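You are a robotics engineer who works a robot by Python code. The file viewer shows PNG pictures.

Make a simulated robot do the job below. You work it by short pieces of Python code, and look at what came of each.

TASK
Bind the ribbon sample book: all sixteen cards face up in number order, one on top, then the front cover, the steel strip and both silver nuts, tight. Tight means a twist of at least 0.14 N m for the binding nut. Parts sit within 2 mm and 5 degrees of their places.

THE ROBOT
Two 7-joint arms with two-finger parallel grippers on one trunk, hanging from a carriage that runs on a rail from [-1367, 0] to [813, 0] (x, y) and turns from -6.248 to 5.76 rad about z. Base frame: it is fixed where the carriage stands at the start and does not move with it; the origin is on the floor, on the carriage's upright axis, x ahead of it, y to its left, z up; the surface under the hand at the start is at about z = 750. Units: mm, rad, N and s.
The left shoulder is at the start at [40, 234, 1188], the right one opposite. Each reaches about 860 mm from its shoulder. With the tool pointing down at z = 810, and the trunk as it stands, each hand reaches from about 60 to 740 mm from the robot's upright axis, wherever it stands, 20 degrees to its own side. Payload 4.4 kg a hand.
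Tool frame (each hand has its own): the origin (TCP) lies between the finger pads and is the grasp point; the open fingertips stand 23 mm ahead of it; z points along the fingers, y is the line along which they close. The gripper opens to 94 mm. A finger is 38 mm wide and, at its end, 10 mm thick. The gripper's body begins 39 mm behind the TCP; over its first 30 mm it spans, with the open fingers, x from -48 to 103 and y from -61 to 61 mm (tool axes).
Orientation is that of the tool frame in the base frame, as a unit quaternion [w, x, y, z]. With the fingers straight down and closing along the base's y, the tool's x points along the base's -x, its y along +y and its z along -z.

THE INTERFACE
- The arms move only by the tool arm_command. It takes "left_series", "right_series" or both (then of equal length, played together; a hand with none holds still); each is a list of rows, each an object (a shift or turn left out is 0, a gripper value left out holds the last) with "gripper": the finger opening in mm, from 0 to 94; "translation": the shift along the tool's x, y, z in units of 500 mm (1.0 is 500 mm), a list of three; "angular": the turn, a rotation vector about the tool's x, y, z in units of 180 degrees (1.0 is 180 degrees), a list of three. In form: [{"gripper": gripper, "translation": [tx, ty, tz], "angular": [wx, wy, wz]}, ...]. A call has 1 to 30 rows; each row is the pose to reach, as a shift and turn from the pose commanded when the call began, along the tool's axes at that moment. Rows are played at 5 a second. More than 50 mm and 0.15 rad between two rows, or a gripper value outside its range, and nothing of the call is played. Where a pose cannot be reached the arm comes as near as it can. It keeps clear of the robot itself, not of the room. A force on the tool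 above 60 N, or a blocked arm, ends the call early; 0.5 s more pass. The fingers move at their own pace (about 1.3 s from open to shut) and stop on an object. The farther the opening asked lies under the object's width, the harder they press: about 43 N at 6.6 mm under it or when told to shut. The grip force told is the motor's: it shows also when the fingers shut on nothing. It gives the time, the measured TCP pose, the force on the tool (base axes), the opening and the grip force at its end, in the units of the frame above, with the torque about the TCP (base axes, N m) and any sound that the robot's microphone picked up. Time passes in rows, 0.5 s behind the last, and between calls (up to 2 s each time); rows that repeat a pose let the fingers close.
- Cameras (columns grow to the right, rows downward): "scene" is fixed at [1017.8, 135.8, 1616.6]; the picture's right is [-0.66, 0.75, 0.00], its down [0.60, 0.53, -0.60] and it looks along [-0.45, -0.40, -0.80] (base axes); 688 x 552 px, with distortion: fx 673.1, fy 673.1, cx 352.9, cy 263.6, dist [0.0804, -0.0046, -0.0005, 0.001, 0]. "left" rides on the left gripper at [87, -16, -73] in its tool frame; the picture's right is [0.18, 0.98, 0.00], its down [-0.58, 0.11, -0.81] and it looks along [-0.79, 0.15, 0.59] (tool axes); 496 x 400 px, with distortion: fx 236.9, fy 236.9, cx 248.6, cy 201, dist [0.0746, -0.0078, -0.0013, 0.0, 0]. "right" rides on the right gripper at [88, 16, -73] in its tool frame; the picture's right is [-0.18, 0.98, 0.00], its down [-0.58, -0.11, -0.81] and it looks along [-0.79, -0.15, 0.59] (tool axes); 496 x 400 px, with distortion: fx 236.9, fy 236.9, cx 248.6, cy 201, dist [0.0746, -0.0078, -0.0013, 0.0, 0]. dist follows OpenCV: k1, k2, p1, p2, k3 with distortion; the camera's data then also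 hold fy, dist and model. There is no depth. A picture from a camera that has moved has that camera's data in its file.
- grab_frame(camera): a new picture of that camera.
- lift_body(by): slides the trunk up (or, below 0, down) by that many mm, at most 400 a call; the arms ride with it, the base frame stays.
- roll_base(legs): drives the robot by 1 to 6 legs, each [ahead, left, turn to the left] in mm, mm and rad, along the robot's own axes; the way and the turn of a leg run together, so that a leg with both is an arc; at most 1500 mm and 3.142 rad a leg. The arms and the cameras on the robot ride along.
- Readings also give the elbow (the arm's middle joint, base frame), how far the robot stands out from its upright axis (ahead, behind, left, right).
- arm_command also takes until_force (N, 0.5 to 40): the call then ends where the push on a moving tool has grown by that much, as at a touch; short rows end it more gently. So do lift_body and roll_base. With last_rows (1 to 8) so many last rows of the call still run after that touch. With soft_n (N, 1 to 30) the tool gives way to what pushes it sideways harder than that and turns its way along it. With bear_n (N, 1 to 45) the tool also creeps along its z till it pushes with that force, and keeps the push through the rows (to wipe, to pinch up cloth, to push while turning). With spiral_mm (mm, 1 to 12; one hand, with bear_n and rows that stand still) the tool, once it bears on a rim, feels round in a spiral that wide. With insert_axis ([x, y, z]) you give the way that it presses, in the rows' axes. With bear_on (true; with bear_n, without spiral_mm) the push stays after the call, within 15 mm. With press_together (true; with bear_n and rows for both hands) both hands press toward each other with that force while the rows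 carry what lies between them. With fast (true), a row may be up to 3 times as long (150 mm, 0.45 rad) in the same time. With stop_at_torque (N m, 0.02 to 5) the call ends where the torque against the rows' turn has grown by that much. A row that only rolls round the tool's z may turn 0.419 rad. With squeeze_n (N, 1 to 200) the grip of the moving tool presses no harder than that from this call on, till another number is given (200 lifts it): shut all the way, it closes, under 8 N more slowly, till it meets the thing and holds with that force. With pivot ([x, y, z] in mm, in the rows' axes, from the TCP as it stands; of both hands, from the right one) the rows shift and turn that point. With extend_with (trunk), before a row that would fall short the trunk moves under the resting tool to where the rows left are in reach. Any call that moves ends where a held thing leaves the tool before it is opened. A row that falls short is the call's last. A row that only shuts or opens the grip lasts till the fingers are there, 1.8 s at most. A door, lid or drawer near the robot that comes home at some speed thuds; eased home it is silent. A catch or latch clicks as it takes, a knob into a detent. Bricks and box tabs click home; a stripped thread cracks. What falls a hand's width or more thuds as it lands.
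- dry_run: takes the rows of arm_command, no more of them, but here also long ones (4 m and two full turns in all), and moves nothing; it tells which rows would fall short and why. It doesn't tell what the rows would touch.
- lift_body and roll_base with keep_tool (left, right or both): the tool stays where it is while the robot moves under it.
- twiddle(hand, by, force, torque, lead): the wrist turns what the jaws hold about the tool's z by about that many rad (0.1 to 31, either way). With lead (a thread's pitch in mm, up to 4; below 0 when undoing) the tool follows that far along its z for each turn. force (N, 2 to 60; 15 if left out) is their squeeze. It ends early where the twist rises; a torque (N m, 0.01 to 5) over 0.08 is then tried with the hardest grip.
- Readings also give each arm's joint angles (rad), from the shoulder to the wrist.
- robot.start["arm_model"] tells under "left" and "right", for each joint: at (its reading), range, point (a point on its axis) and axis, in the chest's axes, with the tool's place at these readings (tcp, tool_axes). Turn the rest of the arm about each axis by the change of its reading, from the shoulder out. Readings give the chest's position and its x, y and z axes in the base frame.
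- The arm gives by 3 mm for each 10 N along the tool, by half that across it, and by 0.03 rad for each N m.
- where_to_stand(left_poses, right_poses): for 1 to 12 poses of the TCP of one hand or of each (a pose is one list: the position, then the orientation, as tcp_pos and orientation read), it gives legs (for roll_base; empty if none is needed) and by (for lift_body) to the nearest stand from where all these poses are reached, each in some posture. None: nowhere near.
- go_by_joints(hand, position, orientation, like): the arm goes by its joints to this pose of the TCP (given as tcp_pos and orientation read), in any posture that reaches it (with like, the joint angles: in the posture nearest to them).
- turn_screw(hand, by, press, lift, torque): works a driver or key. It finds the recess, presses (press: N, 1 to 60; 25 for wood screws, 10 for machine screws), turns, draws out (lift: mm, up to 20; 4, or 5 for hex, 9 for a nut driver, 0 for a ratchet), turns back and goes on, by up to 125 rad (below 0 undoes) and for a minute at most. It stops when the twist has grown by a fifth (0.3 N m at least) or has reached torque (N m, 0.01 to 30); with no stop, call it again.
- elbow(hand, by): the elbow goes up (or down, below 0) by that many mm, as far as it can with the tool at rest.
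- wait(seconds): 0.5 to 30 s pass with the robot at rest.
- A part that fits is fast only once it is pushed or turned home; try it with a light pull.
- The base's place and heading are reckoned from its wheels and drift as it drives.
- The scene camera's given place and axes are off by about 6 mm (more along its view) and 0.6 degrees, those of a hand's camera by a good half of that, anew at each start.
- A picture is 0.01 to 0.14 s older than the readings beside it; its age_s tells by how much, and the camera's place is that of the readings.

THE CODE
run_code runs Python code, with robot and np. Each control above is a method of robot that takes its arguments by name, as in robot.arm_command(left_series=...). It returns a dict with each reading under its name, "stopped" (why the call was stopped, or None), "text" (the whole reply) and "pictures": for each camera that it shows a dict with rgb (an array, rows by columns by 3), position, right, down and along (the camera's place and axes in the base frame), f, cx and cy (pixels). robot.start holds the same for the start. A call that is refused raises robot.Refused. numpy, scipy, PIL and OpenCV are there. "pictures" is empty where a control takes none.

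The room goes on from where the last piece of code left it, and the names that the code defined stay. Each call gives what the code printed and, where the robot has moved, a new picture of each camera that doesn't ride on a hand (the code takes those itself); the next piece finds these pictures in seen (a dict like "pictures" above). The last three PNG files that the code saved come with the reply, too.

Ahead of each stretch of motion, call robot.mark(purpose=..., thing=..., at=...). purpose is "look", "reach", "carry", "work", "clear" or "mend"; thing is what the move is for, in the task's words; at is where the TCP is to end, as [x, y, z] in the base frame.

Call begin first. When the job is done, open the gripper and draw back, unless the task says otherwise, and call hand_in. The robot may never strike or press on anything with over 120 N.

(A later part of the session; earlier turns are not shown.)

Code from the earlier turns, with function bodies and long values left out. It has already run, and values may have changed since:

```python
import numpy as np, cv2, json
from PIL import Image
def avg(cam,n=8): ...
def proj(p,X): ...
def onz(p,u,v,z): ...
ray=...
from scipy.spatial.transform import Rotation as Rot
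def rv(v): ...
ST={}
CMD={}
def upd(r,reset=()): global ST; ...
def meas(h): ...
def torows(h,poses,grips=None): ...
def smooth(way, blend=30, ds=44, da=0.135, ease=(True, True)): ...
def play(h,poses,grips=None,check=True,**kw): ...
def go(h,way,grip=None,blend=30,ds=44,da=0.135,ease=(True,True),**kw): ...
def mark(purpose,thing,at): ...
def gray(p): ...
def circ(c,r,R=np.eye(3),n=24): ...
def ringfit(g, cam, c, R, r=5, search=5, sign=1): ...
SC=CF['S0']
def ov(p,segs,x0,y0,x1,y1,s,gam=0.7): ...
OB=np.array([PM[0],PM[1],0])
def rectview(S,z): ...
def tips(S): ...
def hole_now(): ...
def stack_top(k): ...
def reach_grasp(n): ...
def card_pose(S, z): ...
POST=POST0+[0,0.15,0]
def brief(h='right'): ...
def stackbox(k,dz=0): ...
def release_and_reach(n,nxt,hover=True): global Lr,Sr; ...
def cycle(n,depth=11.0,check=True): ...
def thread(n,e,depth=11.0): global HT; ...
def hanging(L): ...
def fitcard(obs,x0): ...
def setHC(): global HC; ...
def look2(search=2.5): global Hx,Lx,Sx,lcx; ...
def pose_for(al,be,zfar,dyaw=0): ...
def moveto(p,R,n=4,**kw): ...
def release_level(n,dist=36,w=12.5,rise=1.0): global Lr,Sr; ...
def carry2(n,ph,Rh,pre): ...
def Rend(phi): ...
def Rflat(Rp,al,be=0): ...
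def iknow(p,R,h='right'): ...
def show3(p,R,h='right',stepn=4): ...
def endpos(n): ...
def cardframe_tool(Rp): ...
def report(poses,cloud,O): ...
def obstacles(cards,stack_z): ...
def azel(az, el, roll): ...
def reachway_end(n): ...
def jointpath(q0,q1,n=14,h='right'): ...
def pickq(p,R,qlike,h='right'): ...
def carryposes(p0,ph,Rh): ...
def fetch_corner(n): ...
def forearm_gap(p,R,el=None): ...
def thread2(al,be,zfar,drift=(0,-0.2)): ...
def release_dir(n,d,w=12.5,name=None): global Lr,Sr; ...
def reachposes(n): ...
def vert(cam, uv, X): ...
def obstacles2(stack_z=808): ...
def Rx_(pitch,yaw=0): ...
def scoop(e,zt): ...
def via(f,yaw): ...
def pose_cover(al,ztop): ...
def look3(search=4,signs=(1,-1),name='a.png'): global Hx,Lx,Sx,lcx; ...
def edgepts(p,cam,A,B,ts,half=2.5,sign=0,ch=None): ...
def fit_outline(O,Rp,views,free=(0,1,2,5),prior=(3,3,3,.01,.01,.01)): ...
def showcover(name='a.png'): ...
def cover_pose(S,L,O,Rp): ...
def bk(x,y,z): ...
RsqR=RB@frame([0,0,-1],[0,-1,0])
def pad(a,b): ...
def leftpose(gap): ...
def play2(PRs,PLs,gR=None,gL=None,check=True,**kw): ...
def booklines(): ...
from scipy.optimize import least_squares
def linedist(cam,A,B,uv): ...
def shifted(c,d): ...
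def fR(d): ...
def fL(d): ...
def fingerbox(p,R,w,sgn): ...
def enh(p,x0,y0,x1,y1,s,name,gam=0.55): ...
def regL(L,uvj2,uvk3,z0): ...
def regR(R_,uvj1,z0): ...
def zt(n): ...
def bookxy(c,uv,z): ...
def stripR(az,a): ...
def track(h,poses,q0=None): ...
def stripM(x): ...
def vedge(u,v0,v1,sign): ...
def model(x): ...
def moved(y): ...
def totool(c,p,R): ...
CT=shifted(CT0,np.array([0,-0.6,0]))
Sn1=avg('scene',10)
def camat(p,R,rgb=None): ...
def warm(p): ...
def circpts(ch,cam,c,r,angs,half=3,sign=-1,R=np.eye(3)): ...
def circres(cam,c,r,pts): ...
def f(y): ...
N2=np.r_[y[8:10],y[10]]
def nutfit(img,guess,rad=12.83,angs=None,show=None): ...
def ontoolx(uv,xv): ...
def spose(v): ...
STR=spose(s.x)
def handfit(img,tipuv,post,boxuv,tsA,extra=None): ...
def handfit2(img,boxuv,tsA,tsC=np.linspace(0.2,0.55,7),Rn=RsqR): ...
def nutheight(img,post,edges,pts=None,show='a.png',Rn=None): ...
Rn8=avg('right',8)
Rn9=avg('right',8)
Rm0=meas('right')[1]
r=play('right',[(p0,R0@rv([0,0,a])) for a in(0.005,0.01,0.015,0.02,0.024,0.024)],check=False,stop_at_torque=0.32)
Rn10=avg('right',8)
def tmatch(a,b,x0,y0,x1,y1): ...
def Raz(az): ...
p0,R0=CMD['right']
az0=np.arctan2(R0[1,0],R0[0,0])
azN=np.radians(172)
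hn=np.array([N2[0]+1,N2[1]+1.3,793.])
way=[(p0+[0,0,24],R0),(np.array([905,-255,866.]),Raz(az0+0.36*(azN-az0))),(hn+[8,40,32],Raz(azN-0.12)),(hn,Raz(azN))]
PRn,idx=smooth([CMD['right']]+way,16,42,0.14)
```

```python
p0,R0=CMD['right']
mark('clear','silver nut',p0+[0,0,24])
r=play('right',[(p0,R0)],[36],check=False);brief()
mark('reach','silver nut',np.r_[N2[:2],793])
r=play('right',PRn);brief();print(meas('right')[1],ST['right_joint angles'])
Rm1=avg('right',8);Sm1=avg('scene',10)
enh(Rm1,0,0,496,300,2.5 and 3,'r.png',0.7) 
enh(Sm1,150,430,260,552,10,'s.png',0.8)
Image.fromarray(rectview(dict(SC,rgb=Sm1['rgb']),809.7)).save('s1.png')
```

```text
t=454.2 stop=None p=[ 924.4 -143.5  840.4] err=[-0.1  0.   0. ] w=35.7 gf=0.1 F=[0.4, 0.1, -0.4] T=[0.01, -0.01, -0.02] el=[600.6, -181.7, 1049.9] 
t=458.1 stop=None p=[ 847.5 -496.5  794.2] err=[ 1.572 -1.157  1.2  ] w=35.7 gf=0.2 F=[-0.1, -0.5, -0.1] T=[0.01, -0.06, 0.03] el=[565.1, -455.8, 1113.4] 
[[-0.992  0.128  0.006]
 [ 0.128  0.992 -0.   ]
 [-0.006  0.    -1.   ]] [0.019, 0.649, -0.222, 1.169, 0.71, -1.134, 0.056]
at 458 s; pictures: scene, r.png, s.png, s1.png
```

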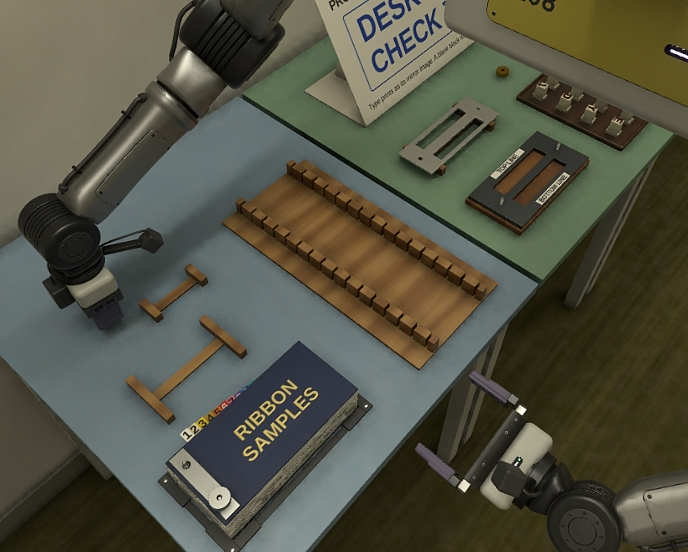

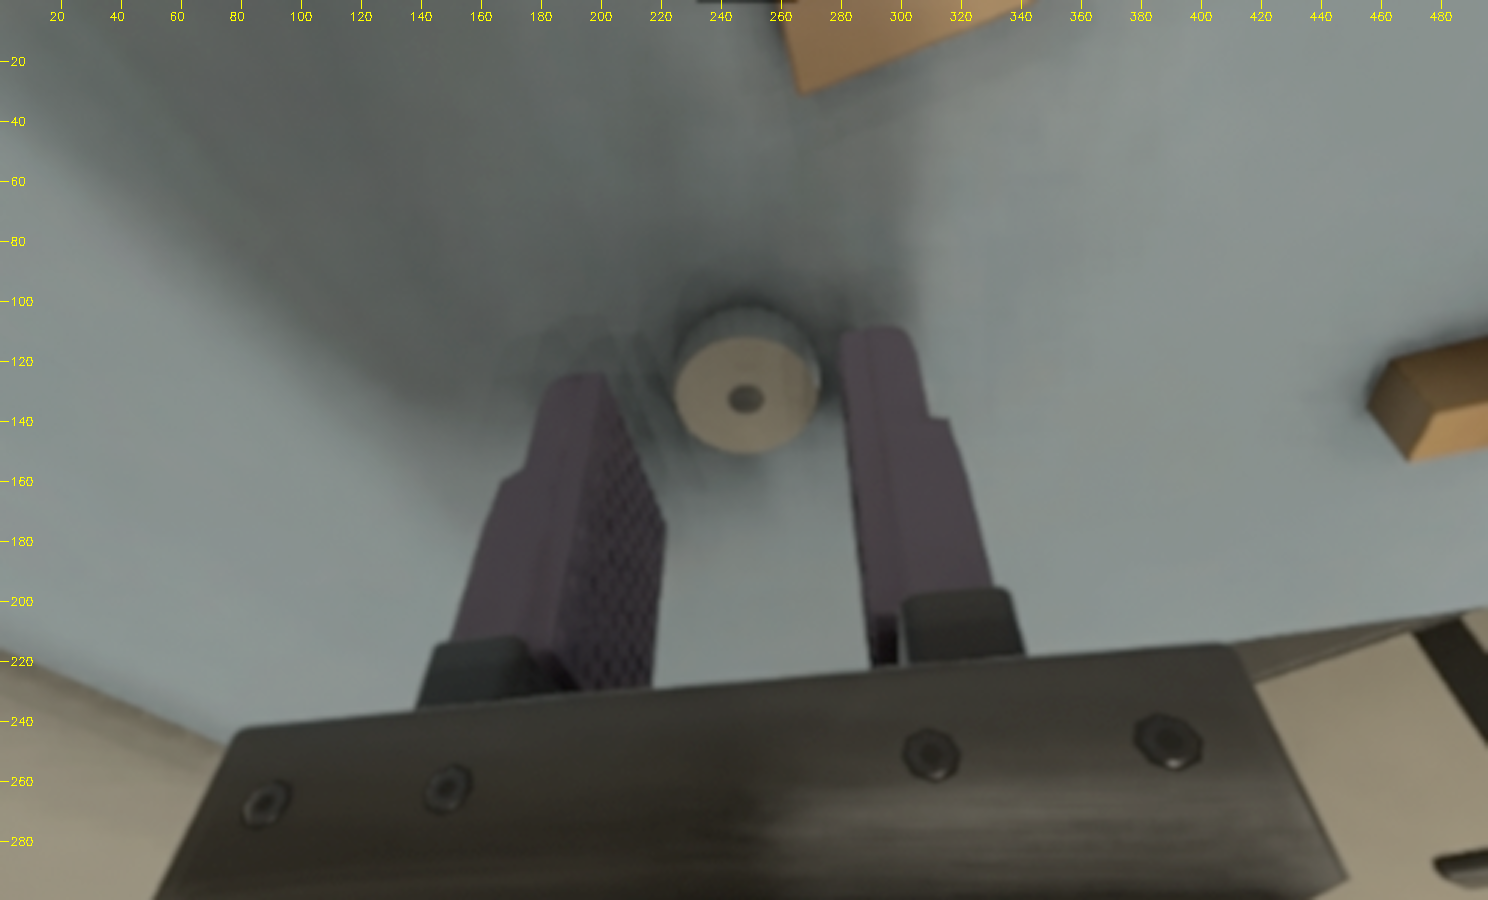

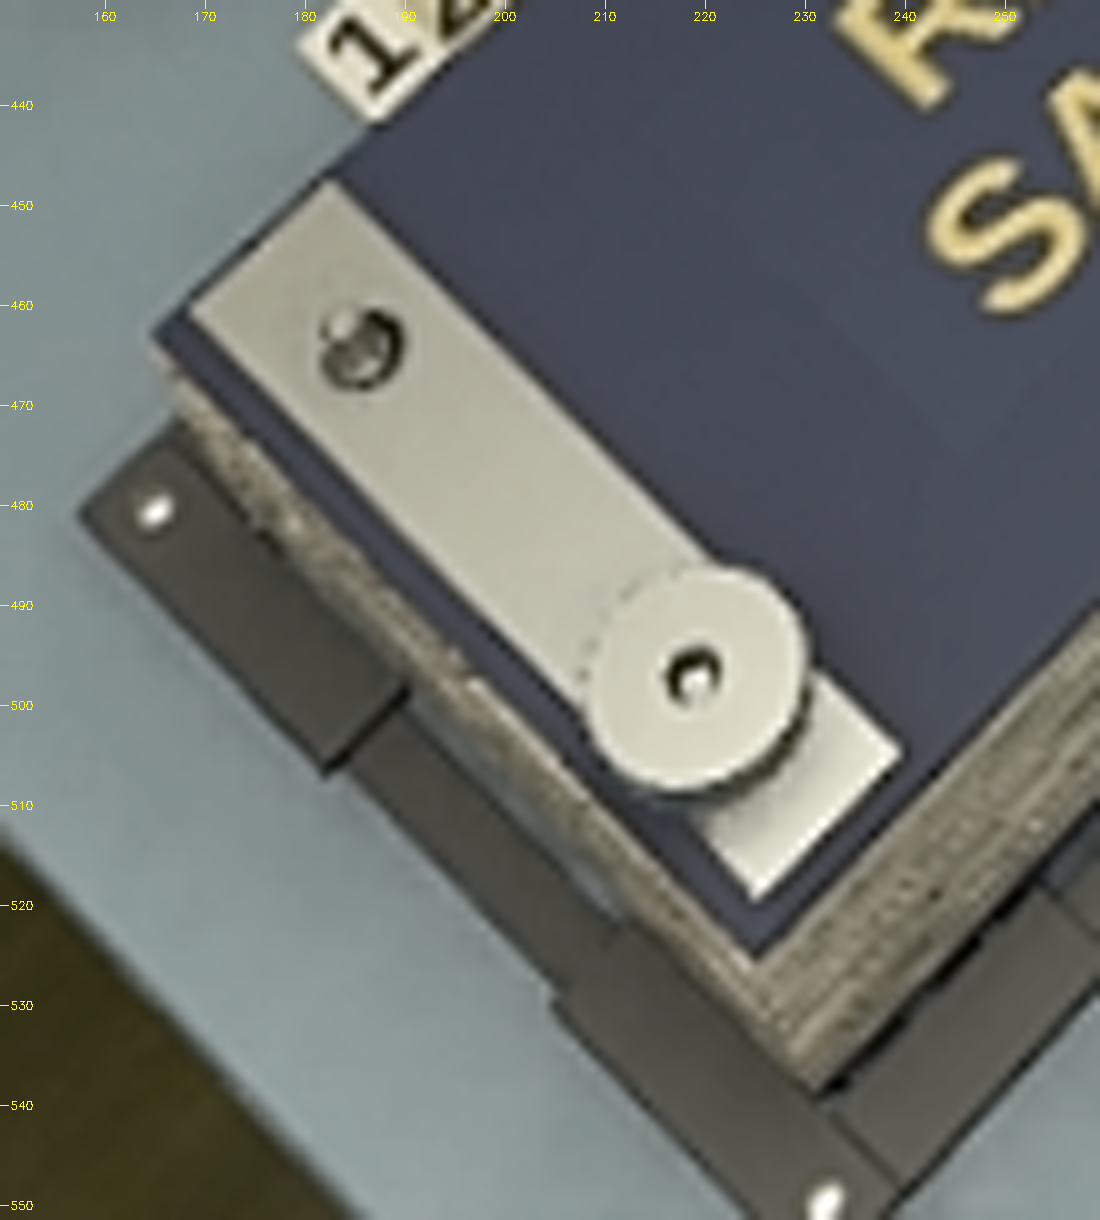

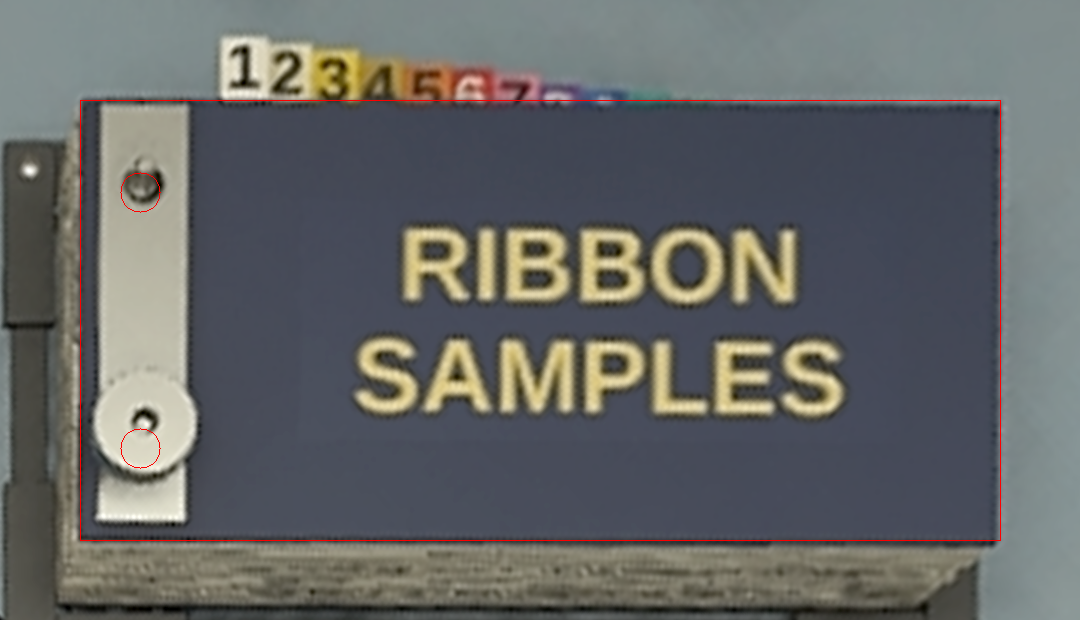

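```python
def rigid(Sa,Sb,wins):
    A=[];B=[]
    for (x0,y0,x1,y1),z in wins:
        d=tmatch(Sa,Sb,x0,y0,x1,y1);u,v=(x0+x1)/2,(y0+y1)/2;a=onz(SC,u,v,z);b=onz(SC,u+d[0],v+d[1],z);A.append(a);B.append(b);print((b-a).round(2),a.round())
    return np.array(A),np.array(B)
A,B=rigid(Sn1,Sm1,[((178,456,195,473),815),((176,442,192,456),812),((233,498,245,511),812),((219,513,233,528),811),((232,425,262,462),809.7),((285,375,315,405),809.7),((290,335,310,352),809.7),((158,474,172,488),755)])
dB=(B-A)[0];POSTn=POST+np.array([dB,(B-A)[2:4].mean(0)]);print(POSTn)
pm,Rm_=meas('right')
h,_=ringfit(gray(Rm1),CT,np.array([0,0,31.]),np.eye(3),3.15,search=12)
for z in(30,31,32):print(h,onz(CT,*h,z))
def f(y):
    c=camat(pm+y[:3],rv(y[3:6])@Rm_)
    return np.r_[proj(c,N2)[0]-h,0.5*(proj(c,np.array([802.08,-476.37,766]))[0]-(266.3,31)),0.5*(proj(c,np.array([895.06,-386.1,766]))[0]-(468.8,153)),0.5*(proj(c,np.array([883.1,-386.3,766]))[0]-(477.5,137)),y[3:6]/0.005*0.4,y[:3]/1.5*0.4]
s=least_squares(f,np.zeros(6),x_scale=[1,1,1,.01,.01,.01]);y=s.x;print(y,s.fun.round(1));pT=pm+y[:3];print('true',pT,'nut-tcp',N2-pT,(rv(y[3:6])@Rm_)[:,2])
```

```text
[-0.08 -0.92  0.  ] [ 923. -208.  815.]
[-0.31 -0.74  0.  ] [ 912. -226.  812.]
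[ 0.52 -0.71  0.  ] [ 914. -126.  812.]
[ 0.35 -0.54 -0.  ] [ 936. -125.  811.]
[ 0.14 -0.47  0.  ] [ 857. -174.  810.]
[0.18 0.12 0.  ] [ 762. -174.  810.]
[0.02 0.53 0.  ] [ 711. -223.  810.]
[-0.01 -0.02  0.  ] [ 947. -238.  755.]
[[ 924.003 -209.04   822.391]
 [ 924.914 -144.748  822.391]]
[248.203 132.715] [ 4.189  1.234 30.   ]
[248.203 132.715] [ 3.416  1.079 31.   ]
[248.203 132.715] [ 2.642  0.924 32.   ]
[ 0.701 -2.009 -0.88   0.    -0.002 -0.002] [ 0.5  0.  -0.5 -0.2 -0.3  0.3  0.   0.   0.  -0.2 -0.2  0.2 -0.5 -0.2]
true [ 848.201 -498.509  793.32 ] nut-tcp [ -3.273   1.866 -30.549] [ 0.008  0.    -1.   ]
at 458 s; pictures: none, as the robot has not moved
```

```python
p0,R0=CMD['right'];d=np.array([-3.4,1.8,-16.5])
P=[(p0+d*[a,a,b],R0) for a,b in[(0.6,0.15),(1,0.45),(1,0.75),(1,0.93),(1,1)]]
mark('reach','silver nut',np.r_[N2[:2],777])
r=play('right',P,check=False);brief()
Rm2=avg('right',8)
h,_=ringfit(gray(Rm2),CT,np.array([0,0,13.8]),np.eye(3),3.15,search=12);nT=onz(CT,*h,13.8);print(h,nT)
enh(Rm2,195,95,295,195,8,'r2.png',0.7)
```

```text
t=459.3 stop=None p=[ 844.9 -494.8  778. ] err=[ 2.372 -1.257  1.5  ] w=35.7 gf=0.0 F=[0.3, 0.0, 0.9] T=[-0.02, -0.02, 0.0] el=[569.7, -444.2, 1107.2] 
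[246.882 159.278] [ 0.66   0.023 13.8  ]
at 459 s; pictures: scene, r2.png
```

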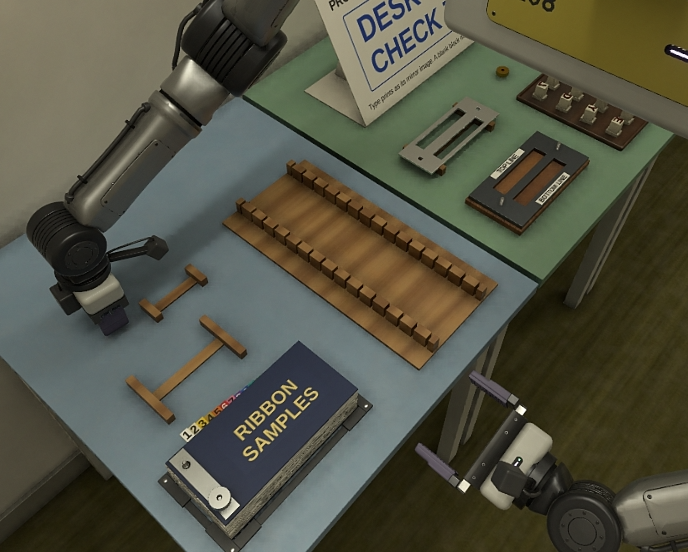

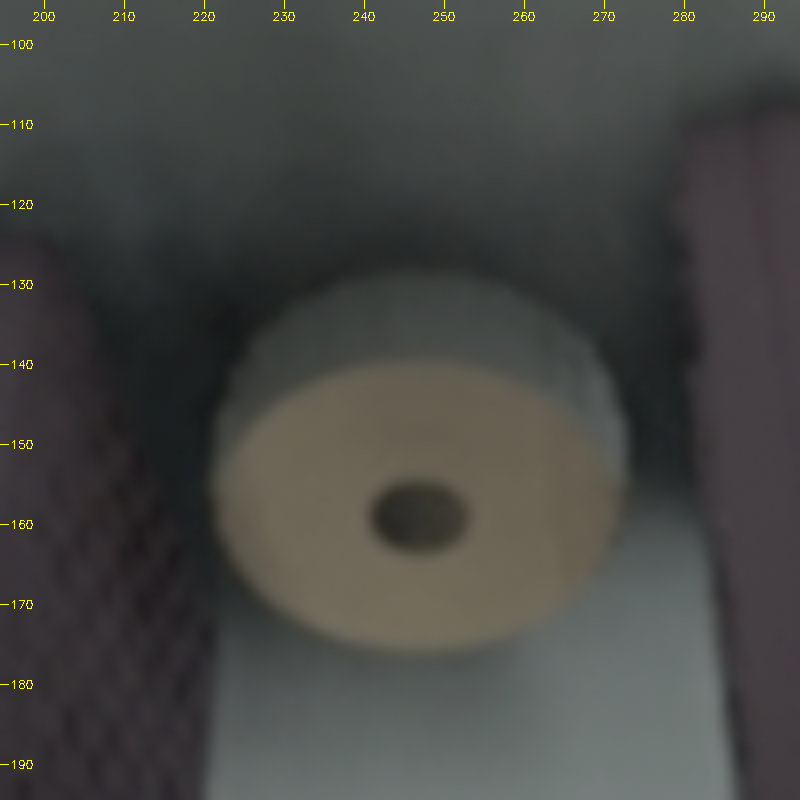

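```python
r=play('right',[CMD['right']],[0],check=False,squeeze_n=15);brief()
assert 22<ST['right_gripper_width']<28
p0,R0=CMD['right'];hv=np.r_[POSTn[0][:2]+[-0.3,1.8],864]
azP=np.radians(270)-0.006
way=[(p0+[0,0,28],Raz(azN+0.08)),(np.array([893,-340,866.]),Raz(azN+0.62*(azP-azN))),(hv+[-5,-28,6],Raz(azP-0.1)),(hv,RsqR)]
mark('carry','silver nut',np.r_[POSTn[0][:2],864])
r=go('right',way,blend=24,ds=42,da=0.14);brief();print(meas('right')[1],ST['right_joint angles'])
Rm3=avg('right',8);Sm3=avg('scene',8)
enh(Rm3,150,20,350,240,5,'r.png',0.7);enh(Rm3,222,95,278,140,20,'a.png',0.7);enh(Sm3,160,415,225,490,10,'b.png',0.6)
```

```text
t=460.7 stop=None p=[ 843.9 -494.   775.8] err=[ 1.372 -0.457 -0.7  ] w=23.5 gf=12.0 F=[0.2, 0.6, 1.3] T=[-0.03, -0.03, -0.01] el=[567.8, -447.4, 1104.5] 
t=464.3 stop=None p=[ 923.5 -207.6  862.8] err=[-0.203 -0.36  -1.2  ] w=23.4 gf=13.0 F=[-0.3, 0.4, -0.6] T=[0.0, -0.02, -0.02] el=[665.5, -392.4, 1106.5] 
[[-0.001 -1.     0.003]
 [-1.     0.001 -0.006]
 [ 0.006 -0.003 -1.   ]] [0.365, 0.506, -0.852, 1.494, 0.607, -1.403, -0.883]
at 464 s; pictures: scene, r.png, a.png, b.png
```

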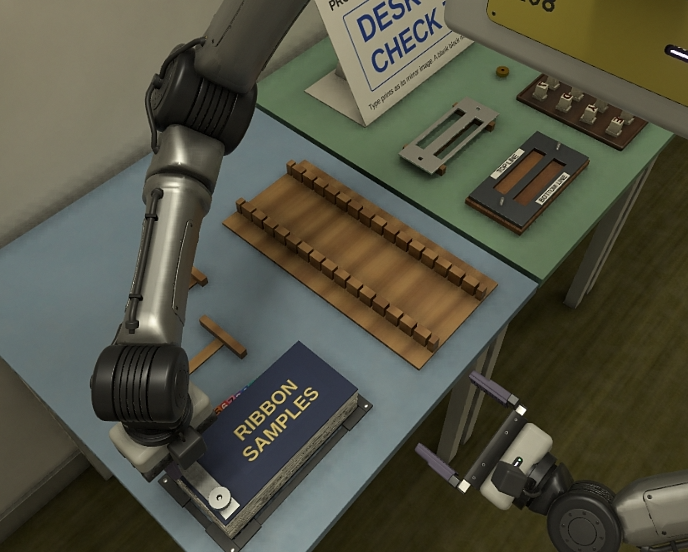

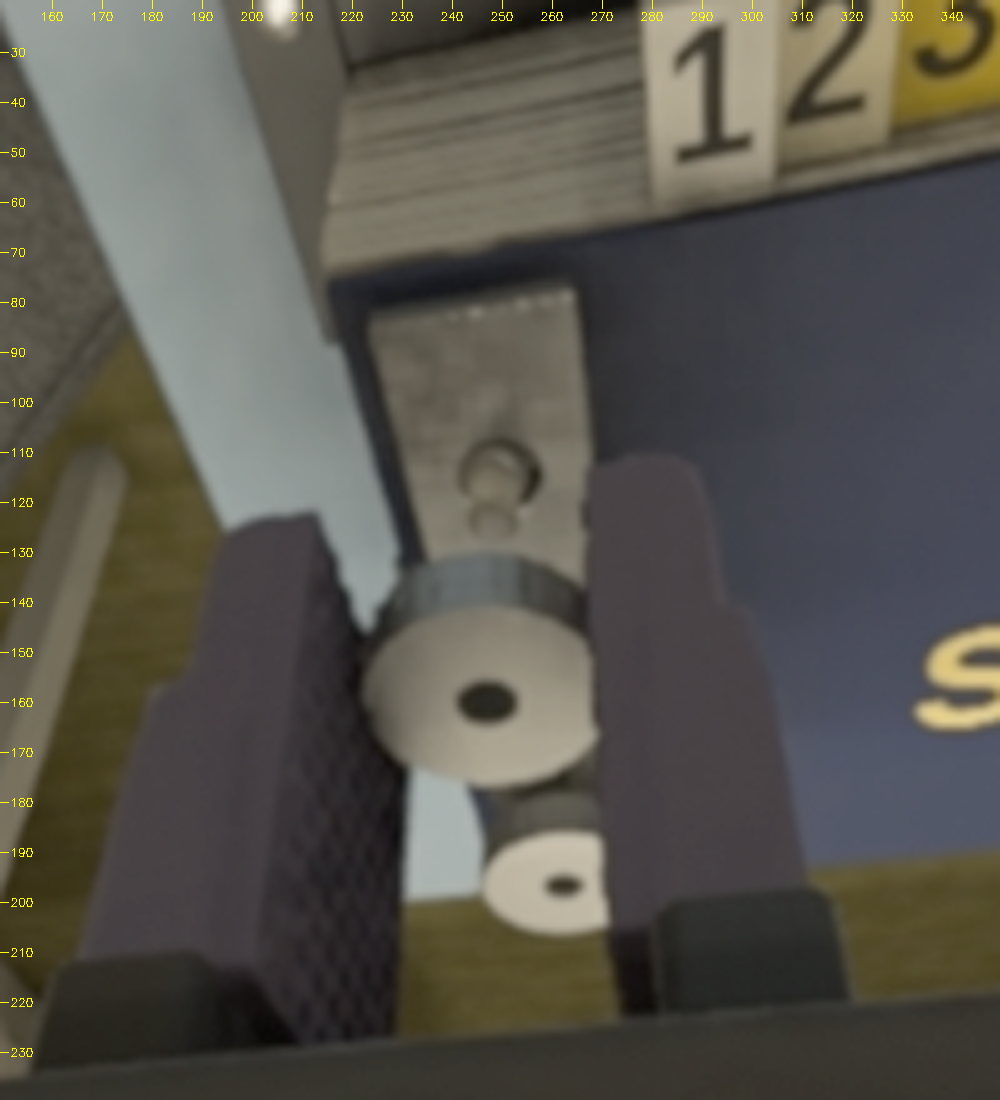

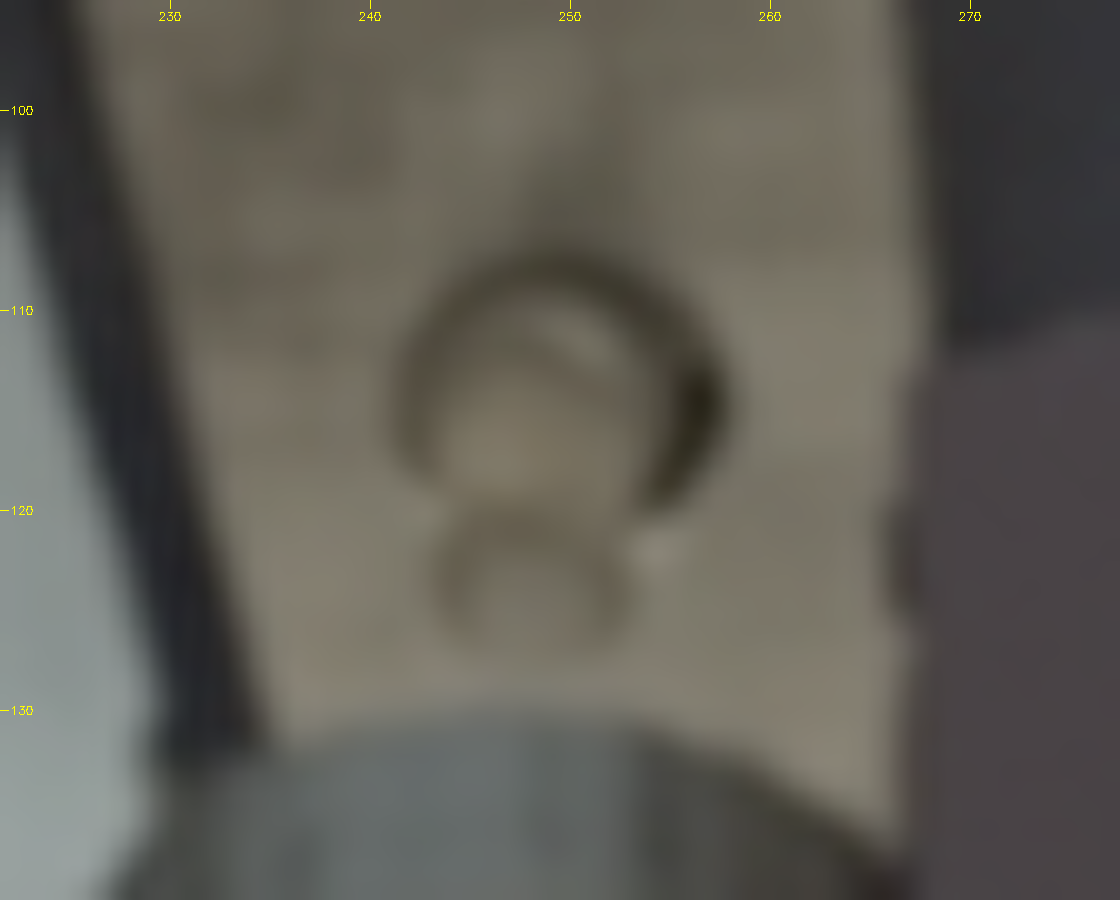

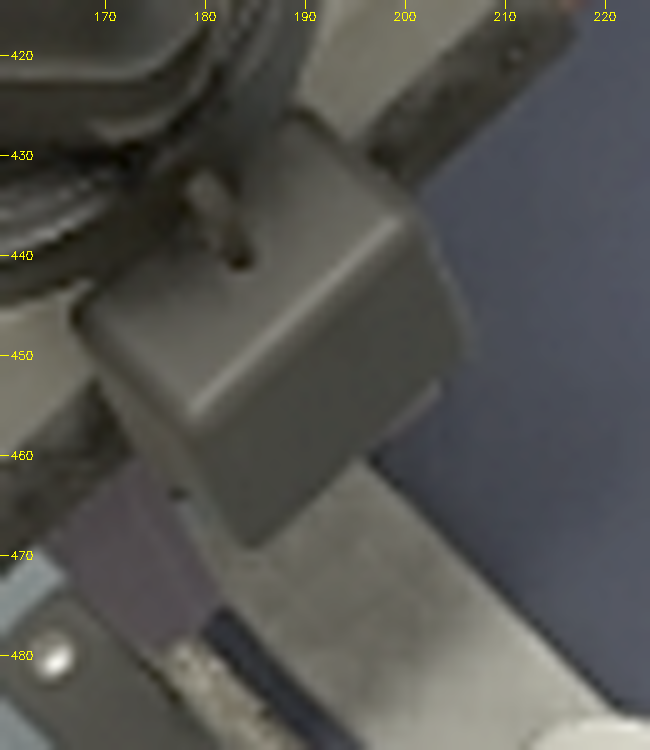

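```python
# strip's new pose
v0=np.r_[OB[:2]+[-0.3,-0.6],-0.014];M=spose(v0);E={}
for (a,b),ts in{'AB':np.linspace(.15,.85,4),'BC':np.linspace(.06,.6,8),'CD':np.linspace(.15,.85,4),'DA':np.linspace(.4,.94,8)}.items():E[a+b]=edgepts(Sm1,SC,M[a],M[b],ts,half=1.8,ch=gray(Sm1))
s=least_squares(lambda v:[linedist(SC,spose(v)[k[0]],spose(v)[k[1]],uv) for k in E for uv in E[k]],v0,x_scale=[1,1,.01],loss='soft_l1',f_scale=0.3)
STR0=STR;STR=spose(s.x);print(s.x,STR['h1']-POSTn[0],STR['h2']-POSTn[1])
n1top=onz(SC,218.9,497.2,825);print('n1 by scene',n1top)
ex=lambda c:np.r_[proj(c,STR['A'])[0]-(222.8,84.2),proj(c,STR['B'])[0]-(265,77.7),0.7*(proj(c,n1top)[0]-(262.2,196.6))]
pT,RT=handfit(Rm3,(248.2,124.3),POSTn[0],[(179,455.7),(199.8,436),(183.4,440.2)],{'BC':np.linspace(0.03,0.15,3),'DA':np.linspace(0.75,0.96,4)},extra=ex)
h,_=ringfit(gray(Rm3),CT,np.array([0,0,13.8]),np.eye(3),3.15,search=6)
for z in(13.6,14.2):
    nT=onz(CT,*h,z);print('nut in tool',nT,h,'nut bottom - post tip',pT+RT@(nT+[0,0,11.8])-POSTn[0])
print('tool z',RT[:,2],pT,pT-CMD['right'][0])
c=camat(pT,RT,Rm3['rgb'])
o1,d1=ray(SC,218.9,497.2);o2,d2=ray(c,262.2,196.6);t=np.linalg.lstsq(np.c_[d1,-d2],o2-o1,rcond=None)[0];print('n1 tri',o1+t[0]*d1,o2+t[1]*d2)
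Image.fromarray(ov(c,[circ(POSTn[0],2.2),circ(STR['h1'],5),[STR[k] for k in'ABCDA'],circ(n1top,12.6),circ(n1top-[0,0,8],12.6)],200,65,290,215,8,0.7)).save('a.png')
```

```text
[ 923.976 -176.956   -0.014] [-0.474  0.087 -9.691] [-0.49  -0.212 -9.691]
n1 by scene [ 925.216 -145.326  825.   ]
fit [ 1.498 -0.533  0.322  0.002  0.002  0.005] [ 0.6  0.8 -0.   0.   0.  -0.1 -0.1 -0.1 -0.   0.2  0.1  0.1  0.1  0.2  0.1  0.2  0.3 -0.8 -0.4  0.  -1.1  0.2  0.2  0.4  0.4 -0.1  0.1]
nut in tool [ 0.22   0.008 13.6  ] [247.012 160.178] nut bottom - post tip [ 0.937  0.747 15.331]
nut in tool [-0.358 -0.11  14.2  ] [247.012 160.178] nut bottom - post tip [ 1.054  1.326 14.732]
tool z [-0.002  0.002 -1.   ] [ 924.998 -208.133  863.122] [ 1.295 -0.892 -0.878]
n1 tri [ 925.36  -144.89   826.192] [ 925.338 -144.886  826.194]
at 464 s; pictures: a.png
```

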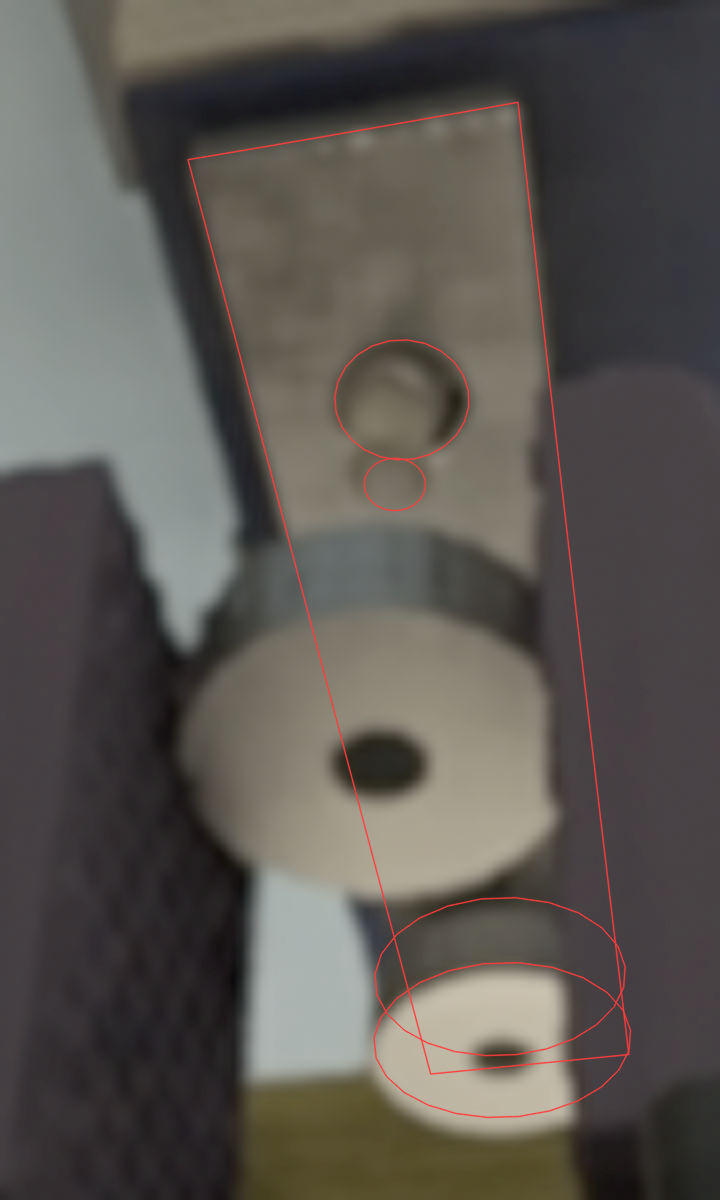

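```python
p0=CMD['right'][0];d=np.array([-0.7,-0.7,-21.5])
P=[(p0+d*[a,a,b],RsqR) for a,b in[(0.7,0.1),(1,0.3),(1,0.5),(1,0.63),(1,0.72),(1,0.8),(1,0.87),(1,0.94),(1,1)]]
mark('carry','silver nut',np.r_[POSTn[0][:2],845])
r=play('right',P,check=False,until_force=3);brief();print(meas('right')[1],ST["right joints allow a turn about the tool's z of"],ST['right_joint angles'])
Rm4=avg('right',8);Sm4=avg('scene',8)
enh(Rm4,190,50,310,230,7,'r.png',0.7);enh(Sm4,160,415,225,490,10,'b.png',0.6)
```

```text
t=466.6 stop=stopped in row 9 (right hand): the force on the tool changed by as much as was asked; the commanded pose now lies on the row's line, as far along as the tool got p=[ 923.5 -209.9  843.8] err=[0. 0. 0.] w=23.4 gf=12.2 F=[1.6, -0.1, 0.4] T=[-0.01, 0.0, -0.02] el=[668.4, -387.4, 1102.1] {'stopped in row 9 (right hand)': "the force on the tool changed by as much as was asked; the commanded pose now lies on the row's line, as far along as the tool got"}
[[-0.003 -1.     0.003]
 [-1.     0.003 -0.006]
 [ 0.006 -0.003 -1.   ]] [3.84, -2.443] [0.36, 0.489, -0.86, 1.431, 0.597, -1.353, -0.901]
at 467 s; pictures: scene, r.png, b.png
```

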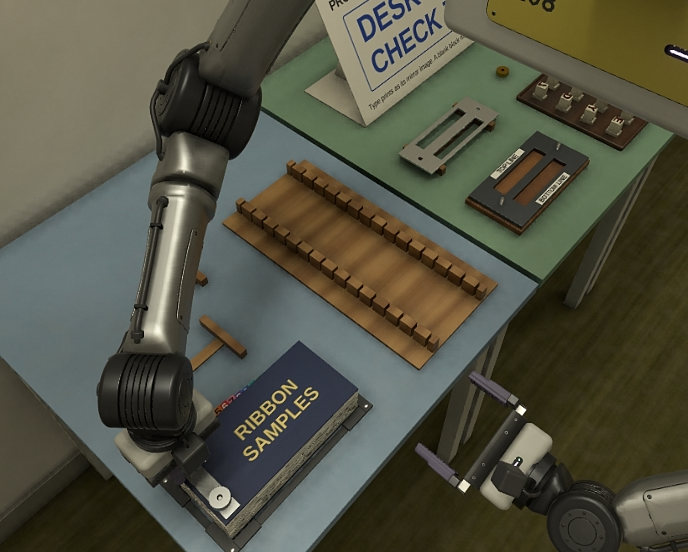

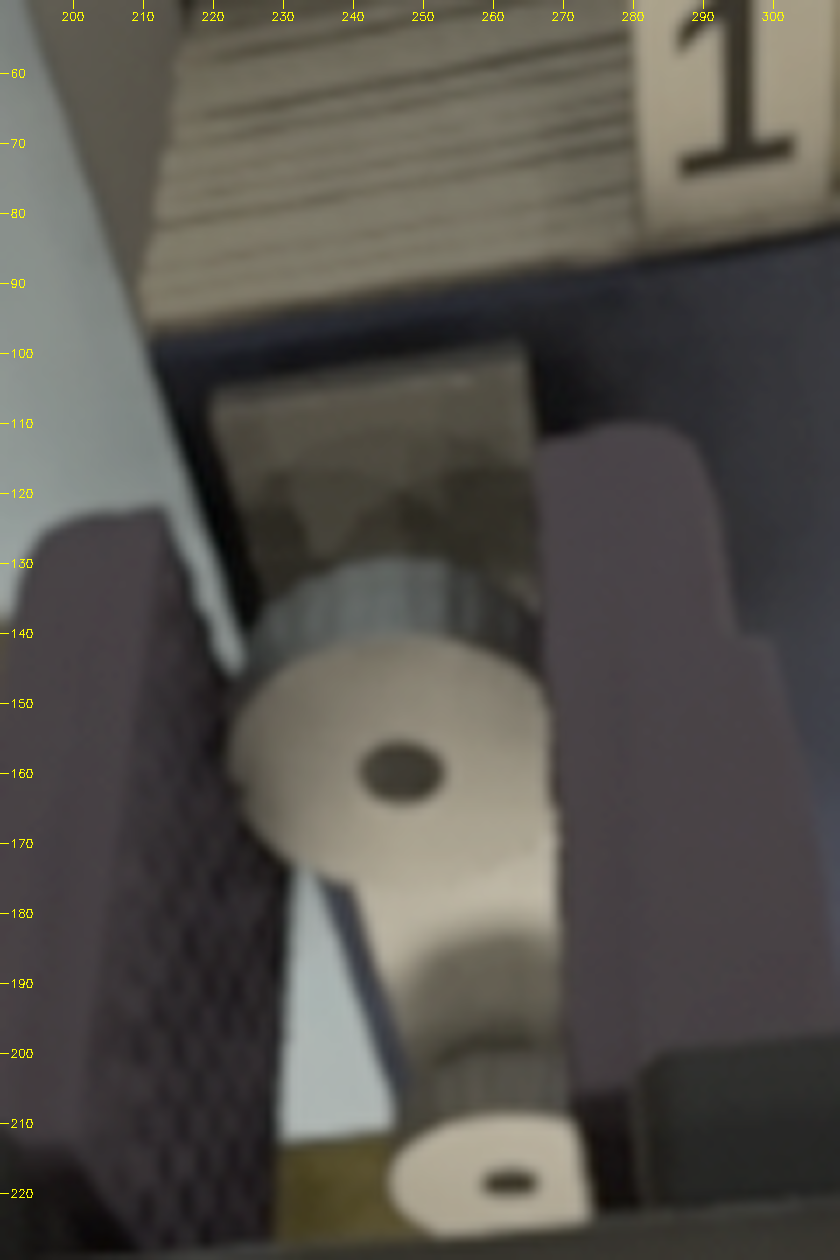

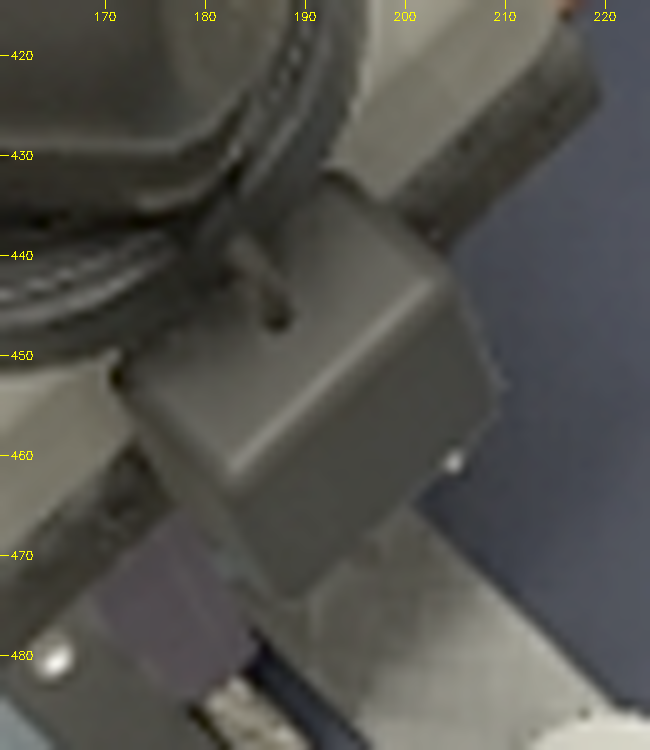

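```python
def rollrows(total,dz,grip=None,vmax=0.41):
    n=int(np.ceil(abs(total)/vmax+1.0));v=np.ones(n);v[0]=v[-1]=0.5;a=np.cumsum(v)/v.sum()
    rows=[dict(translation=[0,0,float(dz*f/500)],angular=[0,0,float(total*f/np.pi)]) for f in a]
    if grip is not None:
        for r_ in rows:r_['gripper']=grip
    return rows
TURN=[0.0]
def azim(): R=meas('right')[1];return np.arctan2(R[1,0],R[0,0])
def stroke(total,pitch=1.4,tq=0.15,vmax=0.41):
    rows=rollrows(total,pitch*total/2/np.pi,0,vmax);d=robot.dry_run(right_series=rows);assert d['text'].startswith('every row'),d['text']
    a0=azim()
    try:r=robot.arm_command(right_series=rows,stop_at_torque=tq)
    except robot.Refused as e:print('refused',e);raise
    upd(r,reset=('right',));t=(a0-azim())%(2*np.pi);t=t if t<total+0.5 else t-2*np.pi;TURN[0]+=t
    print('stroke',round(t,2),'sum',round(TURN[0],2),ST['clock'],ST['stopped'],ST['right_tcp_pos'],ST['right_wrist_force'],ST['right_wrist_torque'],ST['right_joint angles'],ST['right_elbow']);return r
def regrip(total,sq=15):
    back=rollrows(-total,0,32)
    rows=[dict(gripper=32,translation=[0,0,0],angular=[0,0,0])]+back+[dict(back[-1],gripper=0)]
    d=robot.dry_run(right_series=rows);assert d['text'].startswith('every row'),d['text']
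    r=upd(robot.arm_command(right_series=rows,squeeze_n=sq),reset=('right',))
    print('  regrip',ST['clock'],ST['stopped'],ST['right_tcp_pos'],ST['right_gripper_width'],ST['right_gripper_force'],ST['right_wrist_force'],ST['right_joint angles']);return r
mark('work','silver nut',np.r_[POSTn[0][:2],839])
r=stroke(3.3)
Rm5=avg('right',6);enh(Rm5,130,20,370,230,4,'r.png',0.7)
```

```text
stroke 3.3 sum 3.3 468.9 None [922.6, -207.2, 843.6] [0.8, 4.0, 0.9] [0.01, -0.01, -0.02] [0.115, -0.096, 0.061, 1.428, -0.101, -1.539, 1.693] [599.1, -198.8, 1047.6]
at 469 s; pictures: scene, r.png
```

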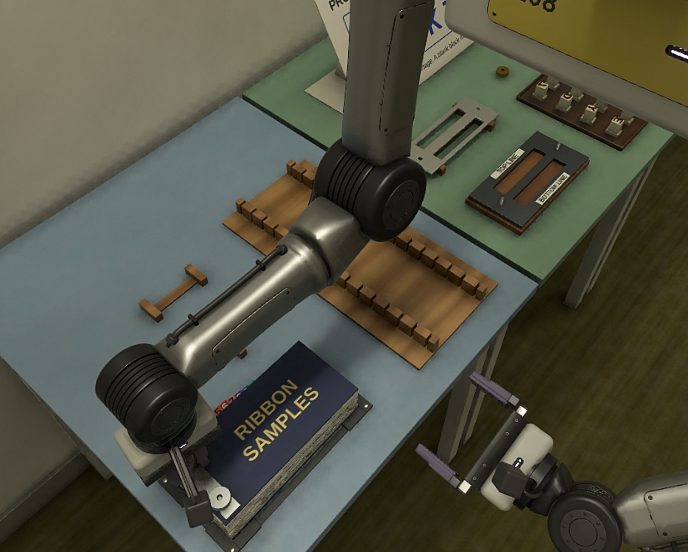

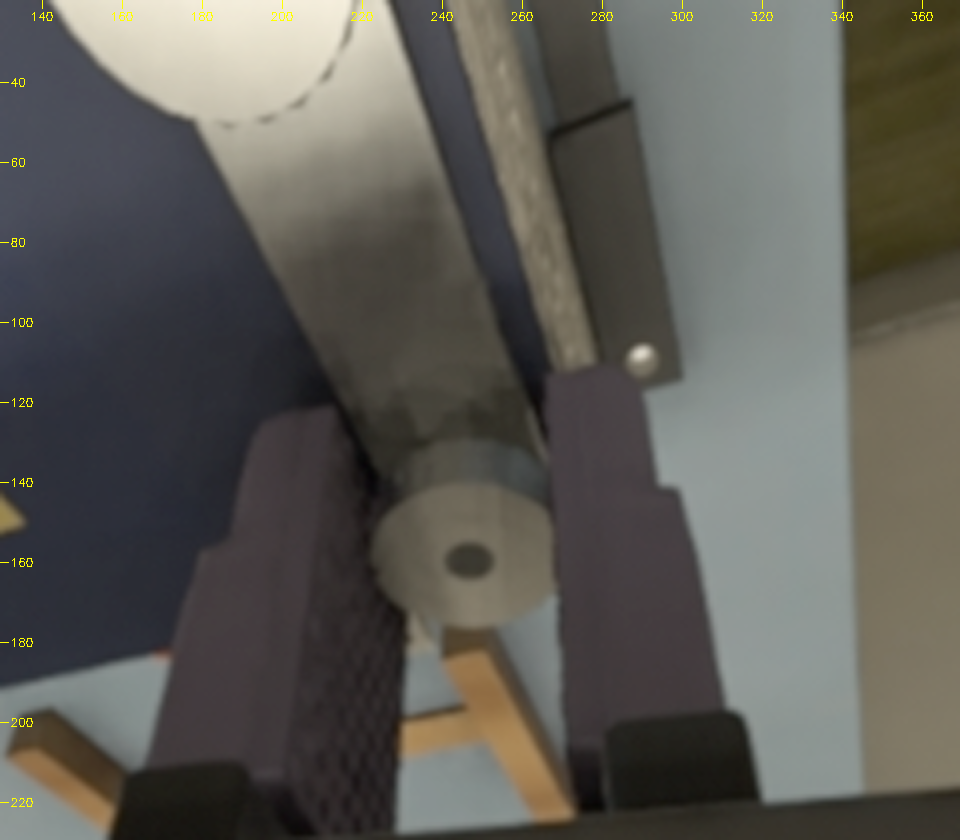

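```python
def nutintool(img,z):
    h,sc=ringfit(gray(img),CT,np.array([0,0,z]),np.eye(3),3.15,search=12);return onz(CT,*h,z),h
def windback(total,shift=(0,0,0)):
    back=rollrows(-total,0,36);R=meas('right')[1];n=len(back)
    for i,b in enumerate(back):b['translation']=[float(v) for v in (R.T@np.array(shift,float))*min(1,(i+1)/n)/500]
    rows=[dict(gripper=36,translation=[0,0,0],angular=[0,0,0])]+back
    d=robot.dry_run(right_series=rows);assert d['text'].startswith('every row'),d['text']
    r=upd(robot.arm_command(right_series=rows),reset=('right',))
    print('  back',ST['clock'],ST['stopped'],ST['right_tcp_pos'],ST['right_gripper_width'],ST['right_wrist_force'],ST['right_joint angles'],ST['right_elbow'],round(np.degrees(azim())));return r
print(nutintool(Rm4,14.0),nutintool(Rm5,14.0))
r=windback(4.0)
Rm6=avg('right',6);enh(Rm6,130,20,370,230,4,'r.png',0.7);print(nutintool(Rm6,14.0))
```

```text
(array([-0.057, -0.084, 14.   ]), array([246.946, 160.03 ])) (array([ 0.036, -0.082, 14.   ]), array([246.916, 159.9  ]))
  back 472.3 None [923.5, -209.1, 843.0] 36.4 [0.2, -0.3, -0.2] [0.454, 0.548, -1.038, 1.433, 0.693, -1.279, -1.511] [686.3, -402.8, 1122.5] -50
(array([ 0.164, -0.634, 14.   ]), array([245.816, 159.86 ]))
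at 472 s; pictures: scene, r.png
```

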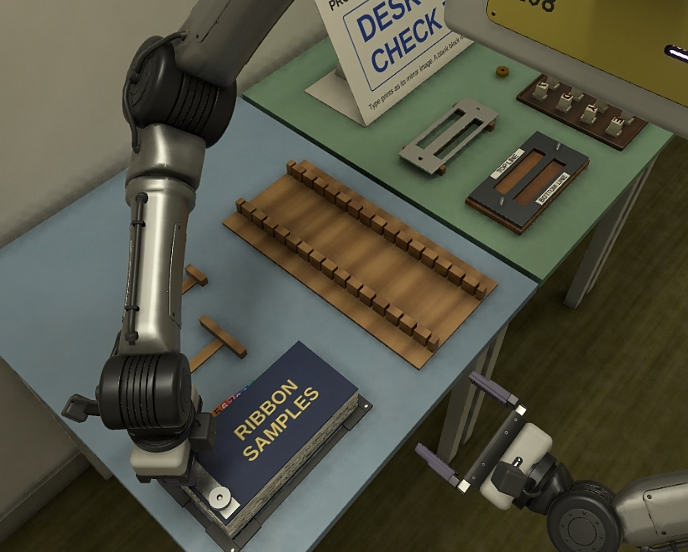

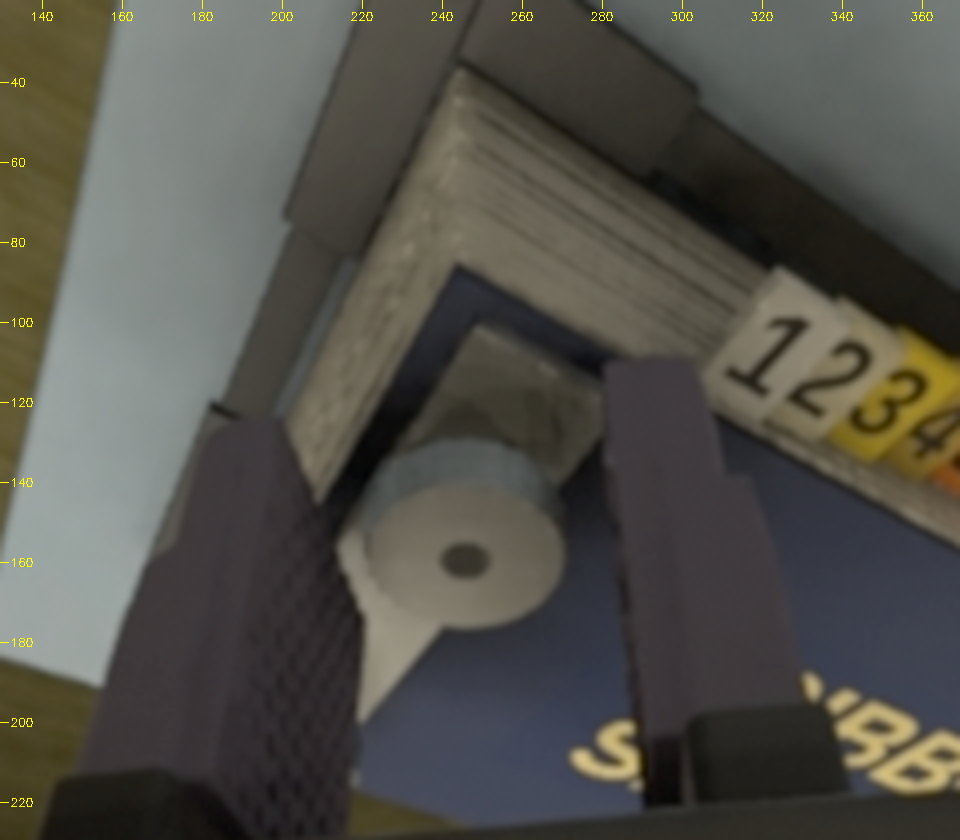

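```python
def stroke2(total,pitch=1.4,tq=0.15,vmax=0.41,shift=(0,2.3,0),pre=(0,0,0)):
    R=meas('right')[1];rows=rollrows(total,pitch*total/2/np.pi,0,vmax);n=len(rows);pre=np.array(pre,float)
    for i,b in enumerate(rows):b['translation']=[float(v) for v in np.array(b['translation'])+(R.T@np.array(shift,float)*(i+1)/n+pre)/500]
    rows=[dict(gripper=0,translation=[0,0,0],angular=[0,0,0])]+rows
    d=robot.dry_run(right_series=rows);assert d['text'].startswith('every row'),d['text']
    a0=azim();r=upd(robot.arm_command(right_series=rows,stop_at_torque=tq,squeeze_n=15),reset=('right',))
    t=(a0-azim())%(2*np.pi);t=t if t<total+0.5 else t-2*np.pi;TURN[0]+=t
    print('stroke',round(t,2),'sum',round(TURN[0],2),ST['clock'],ST['stopped'],ST['right_tcp_pos'],ST['right_gripper_width'],ST['right_gripper_force'],ST['right_wrist_force'],ST['right_wrist_torque'],ST['right_elbow']);return r
PICS=[]
for i in range(3):
    r=stroke2(4.0)
    if r['stopped'] or np.linalg.norm(ST['right_wrist_force'])>8:break
    r=windback(4.0,(0,-2.3,0));im=avg('right',4);PICS.append(im);nT,h=nutintool(im,14.0);print('   nut',nT,h)
    if np.abs(nT[:2]).max()>2:break
enh(PICS[-1] if PICS else avg('right',4),130,20,370,230,4,'r.png',0.7)
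```

```text
stroke 4.01 sum 7.31 476.3 None [923.6, -207.8, 843.4] 23.2 12.7 [3.4, -1.0, 0.5] [0.04, -0.06, 0.04] [597.4, -198.5, 1045.1]
  back 479.6 None [922.2, -209.3, 843.2] 36.1 [-0.3, 0.4, -0.3] [0.457, 0.55, -1.044, 1.428, 0.702, -1.274, -1.515] [686.0, -404.4, 1121.5] -50
   nut [ 0.358 -0.957 14.   ] [245.126 159.67 ]
stroke 4.01 sum 11.32 483.7 None [922.1, -207.3, 842.7] 23.4 12.8 [2.6, -1.5, 0.7] [-0.05, 0.07, -0.01] [598.1, -202.5, 1047.6]
  back 486.9 None [922.8, -208.8, 842.1] 36.4 [-1.0, -1.0, 0.1] [0.459, 0.548, -1.051, 1.422, 0.696, -1.269, -1.511] [689.4, -404.4, 1124.9] -49
   nut [-1.156 -1.35  14.   ] [244.956 161.86 ]
stroke 4.01 sum 15.33 490.8 None [922.7, -208.7, 839.9] 23.3 12.7 [0.6, -2.7, 0.5] [0.0, 0.01, -0.01] [600.1, -206.2, 1046.8]
  back 494.3 None [924.4, -209.2, 840.6] 36.2 [-0.1, 0.0, 0.0] [0.461, 0.546, -1.052, 1.417, 0.7, -1.267, -1.51] [688.8, -404.4, 1120.9] -50
   nut [-1.153 -0.714 14.   ] [246.156 161.7  ]
at 494 s; pictures: scene, r.png
```

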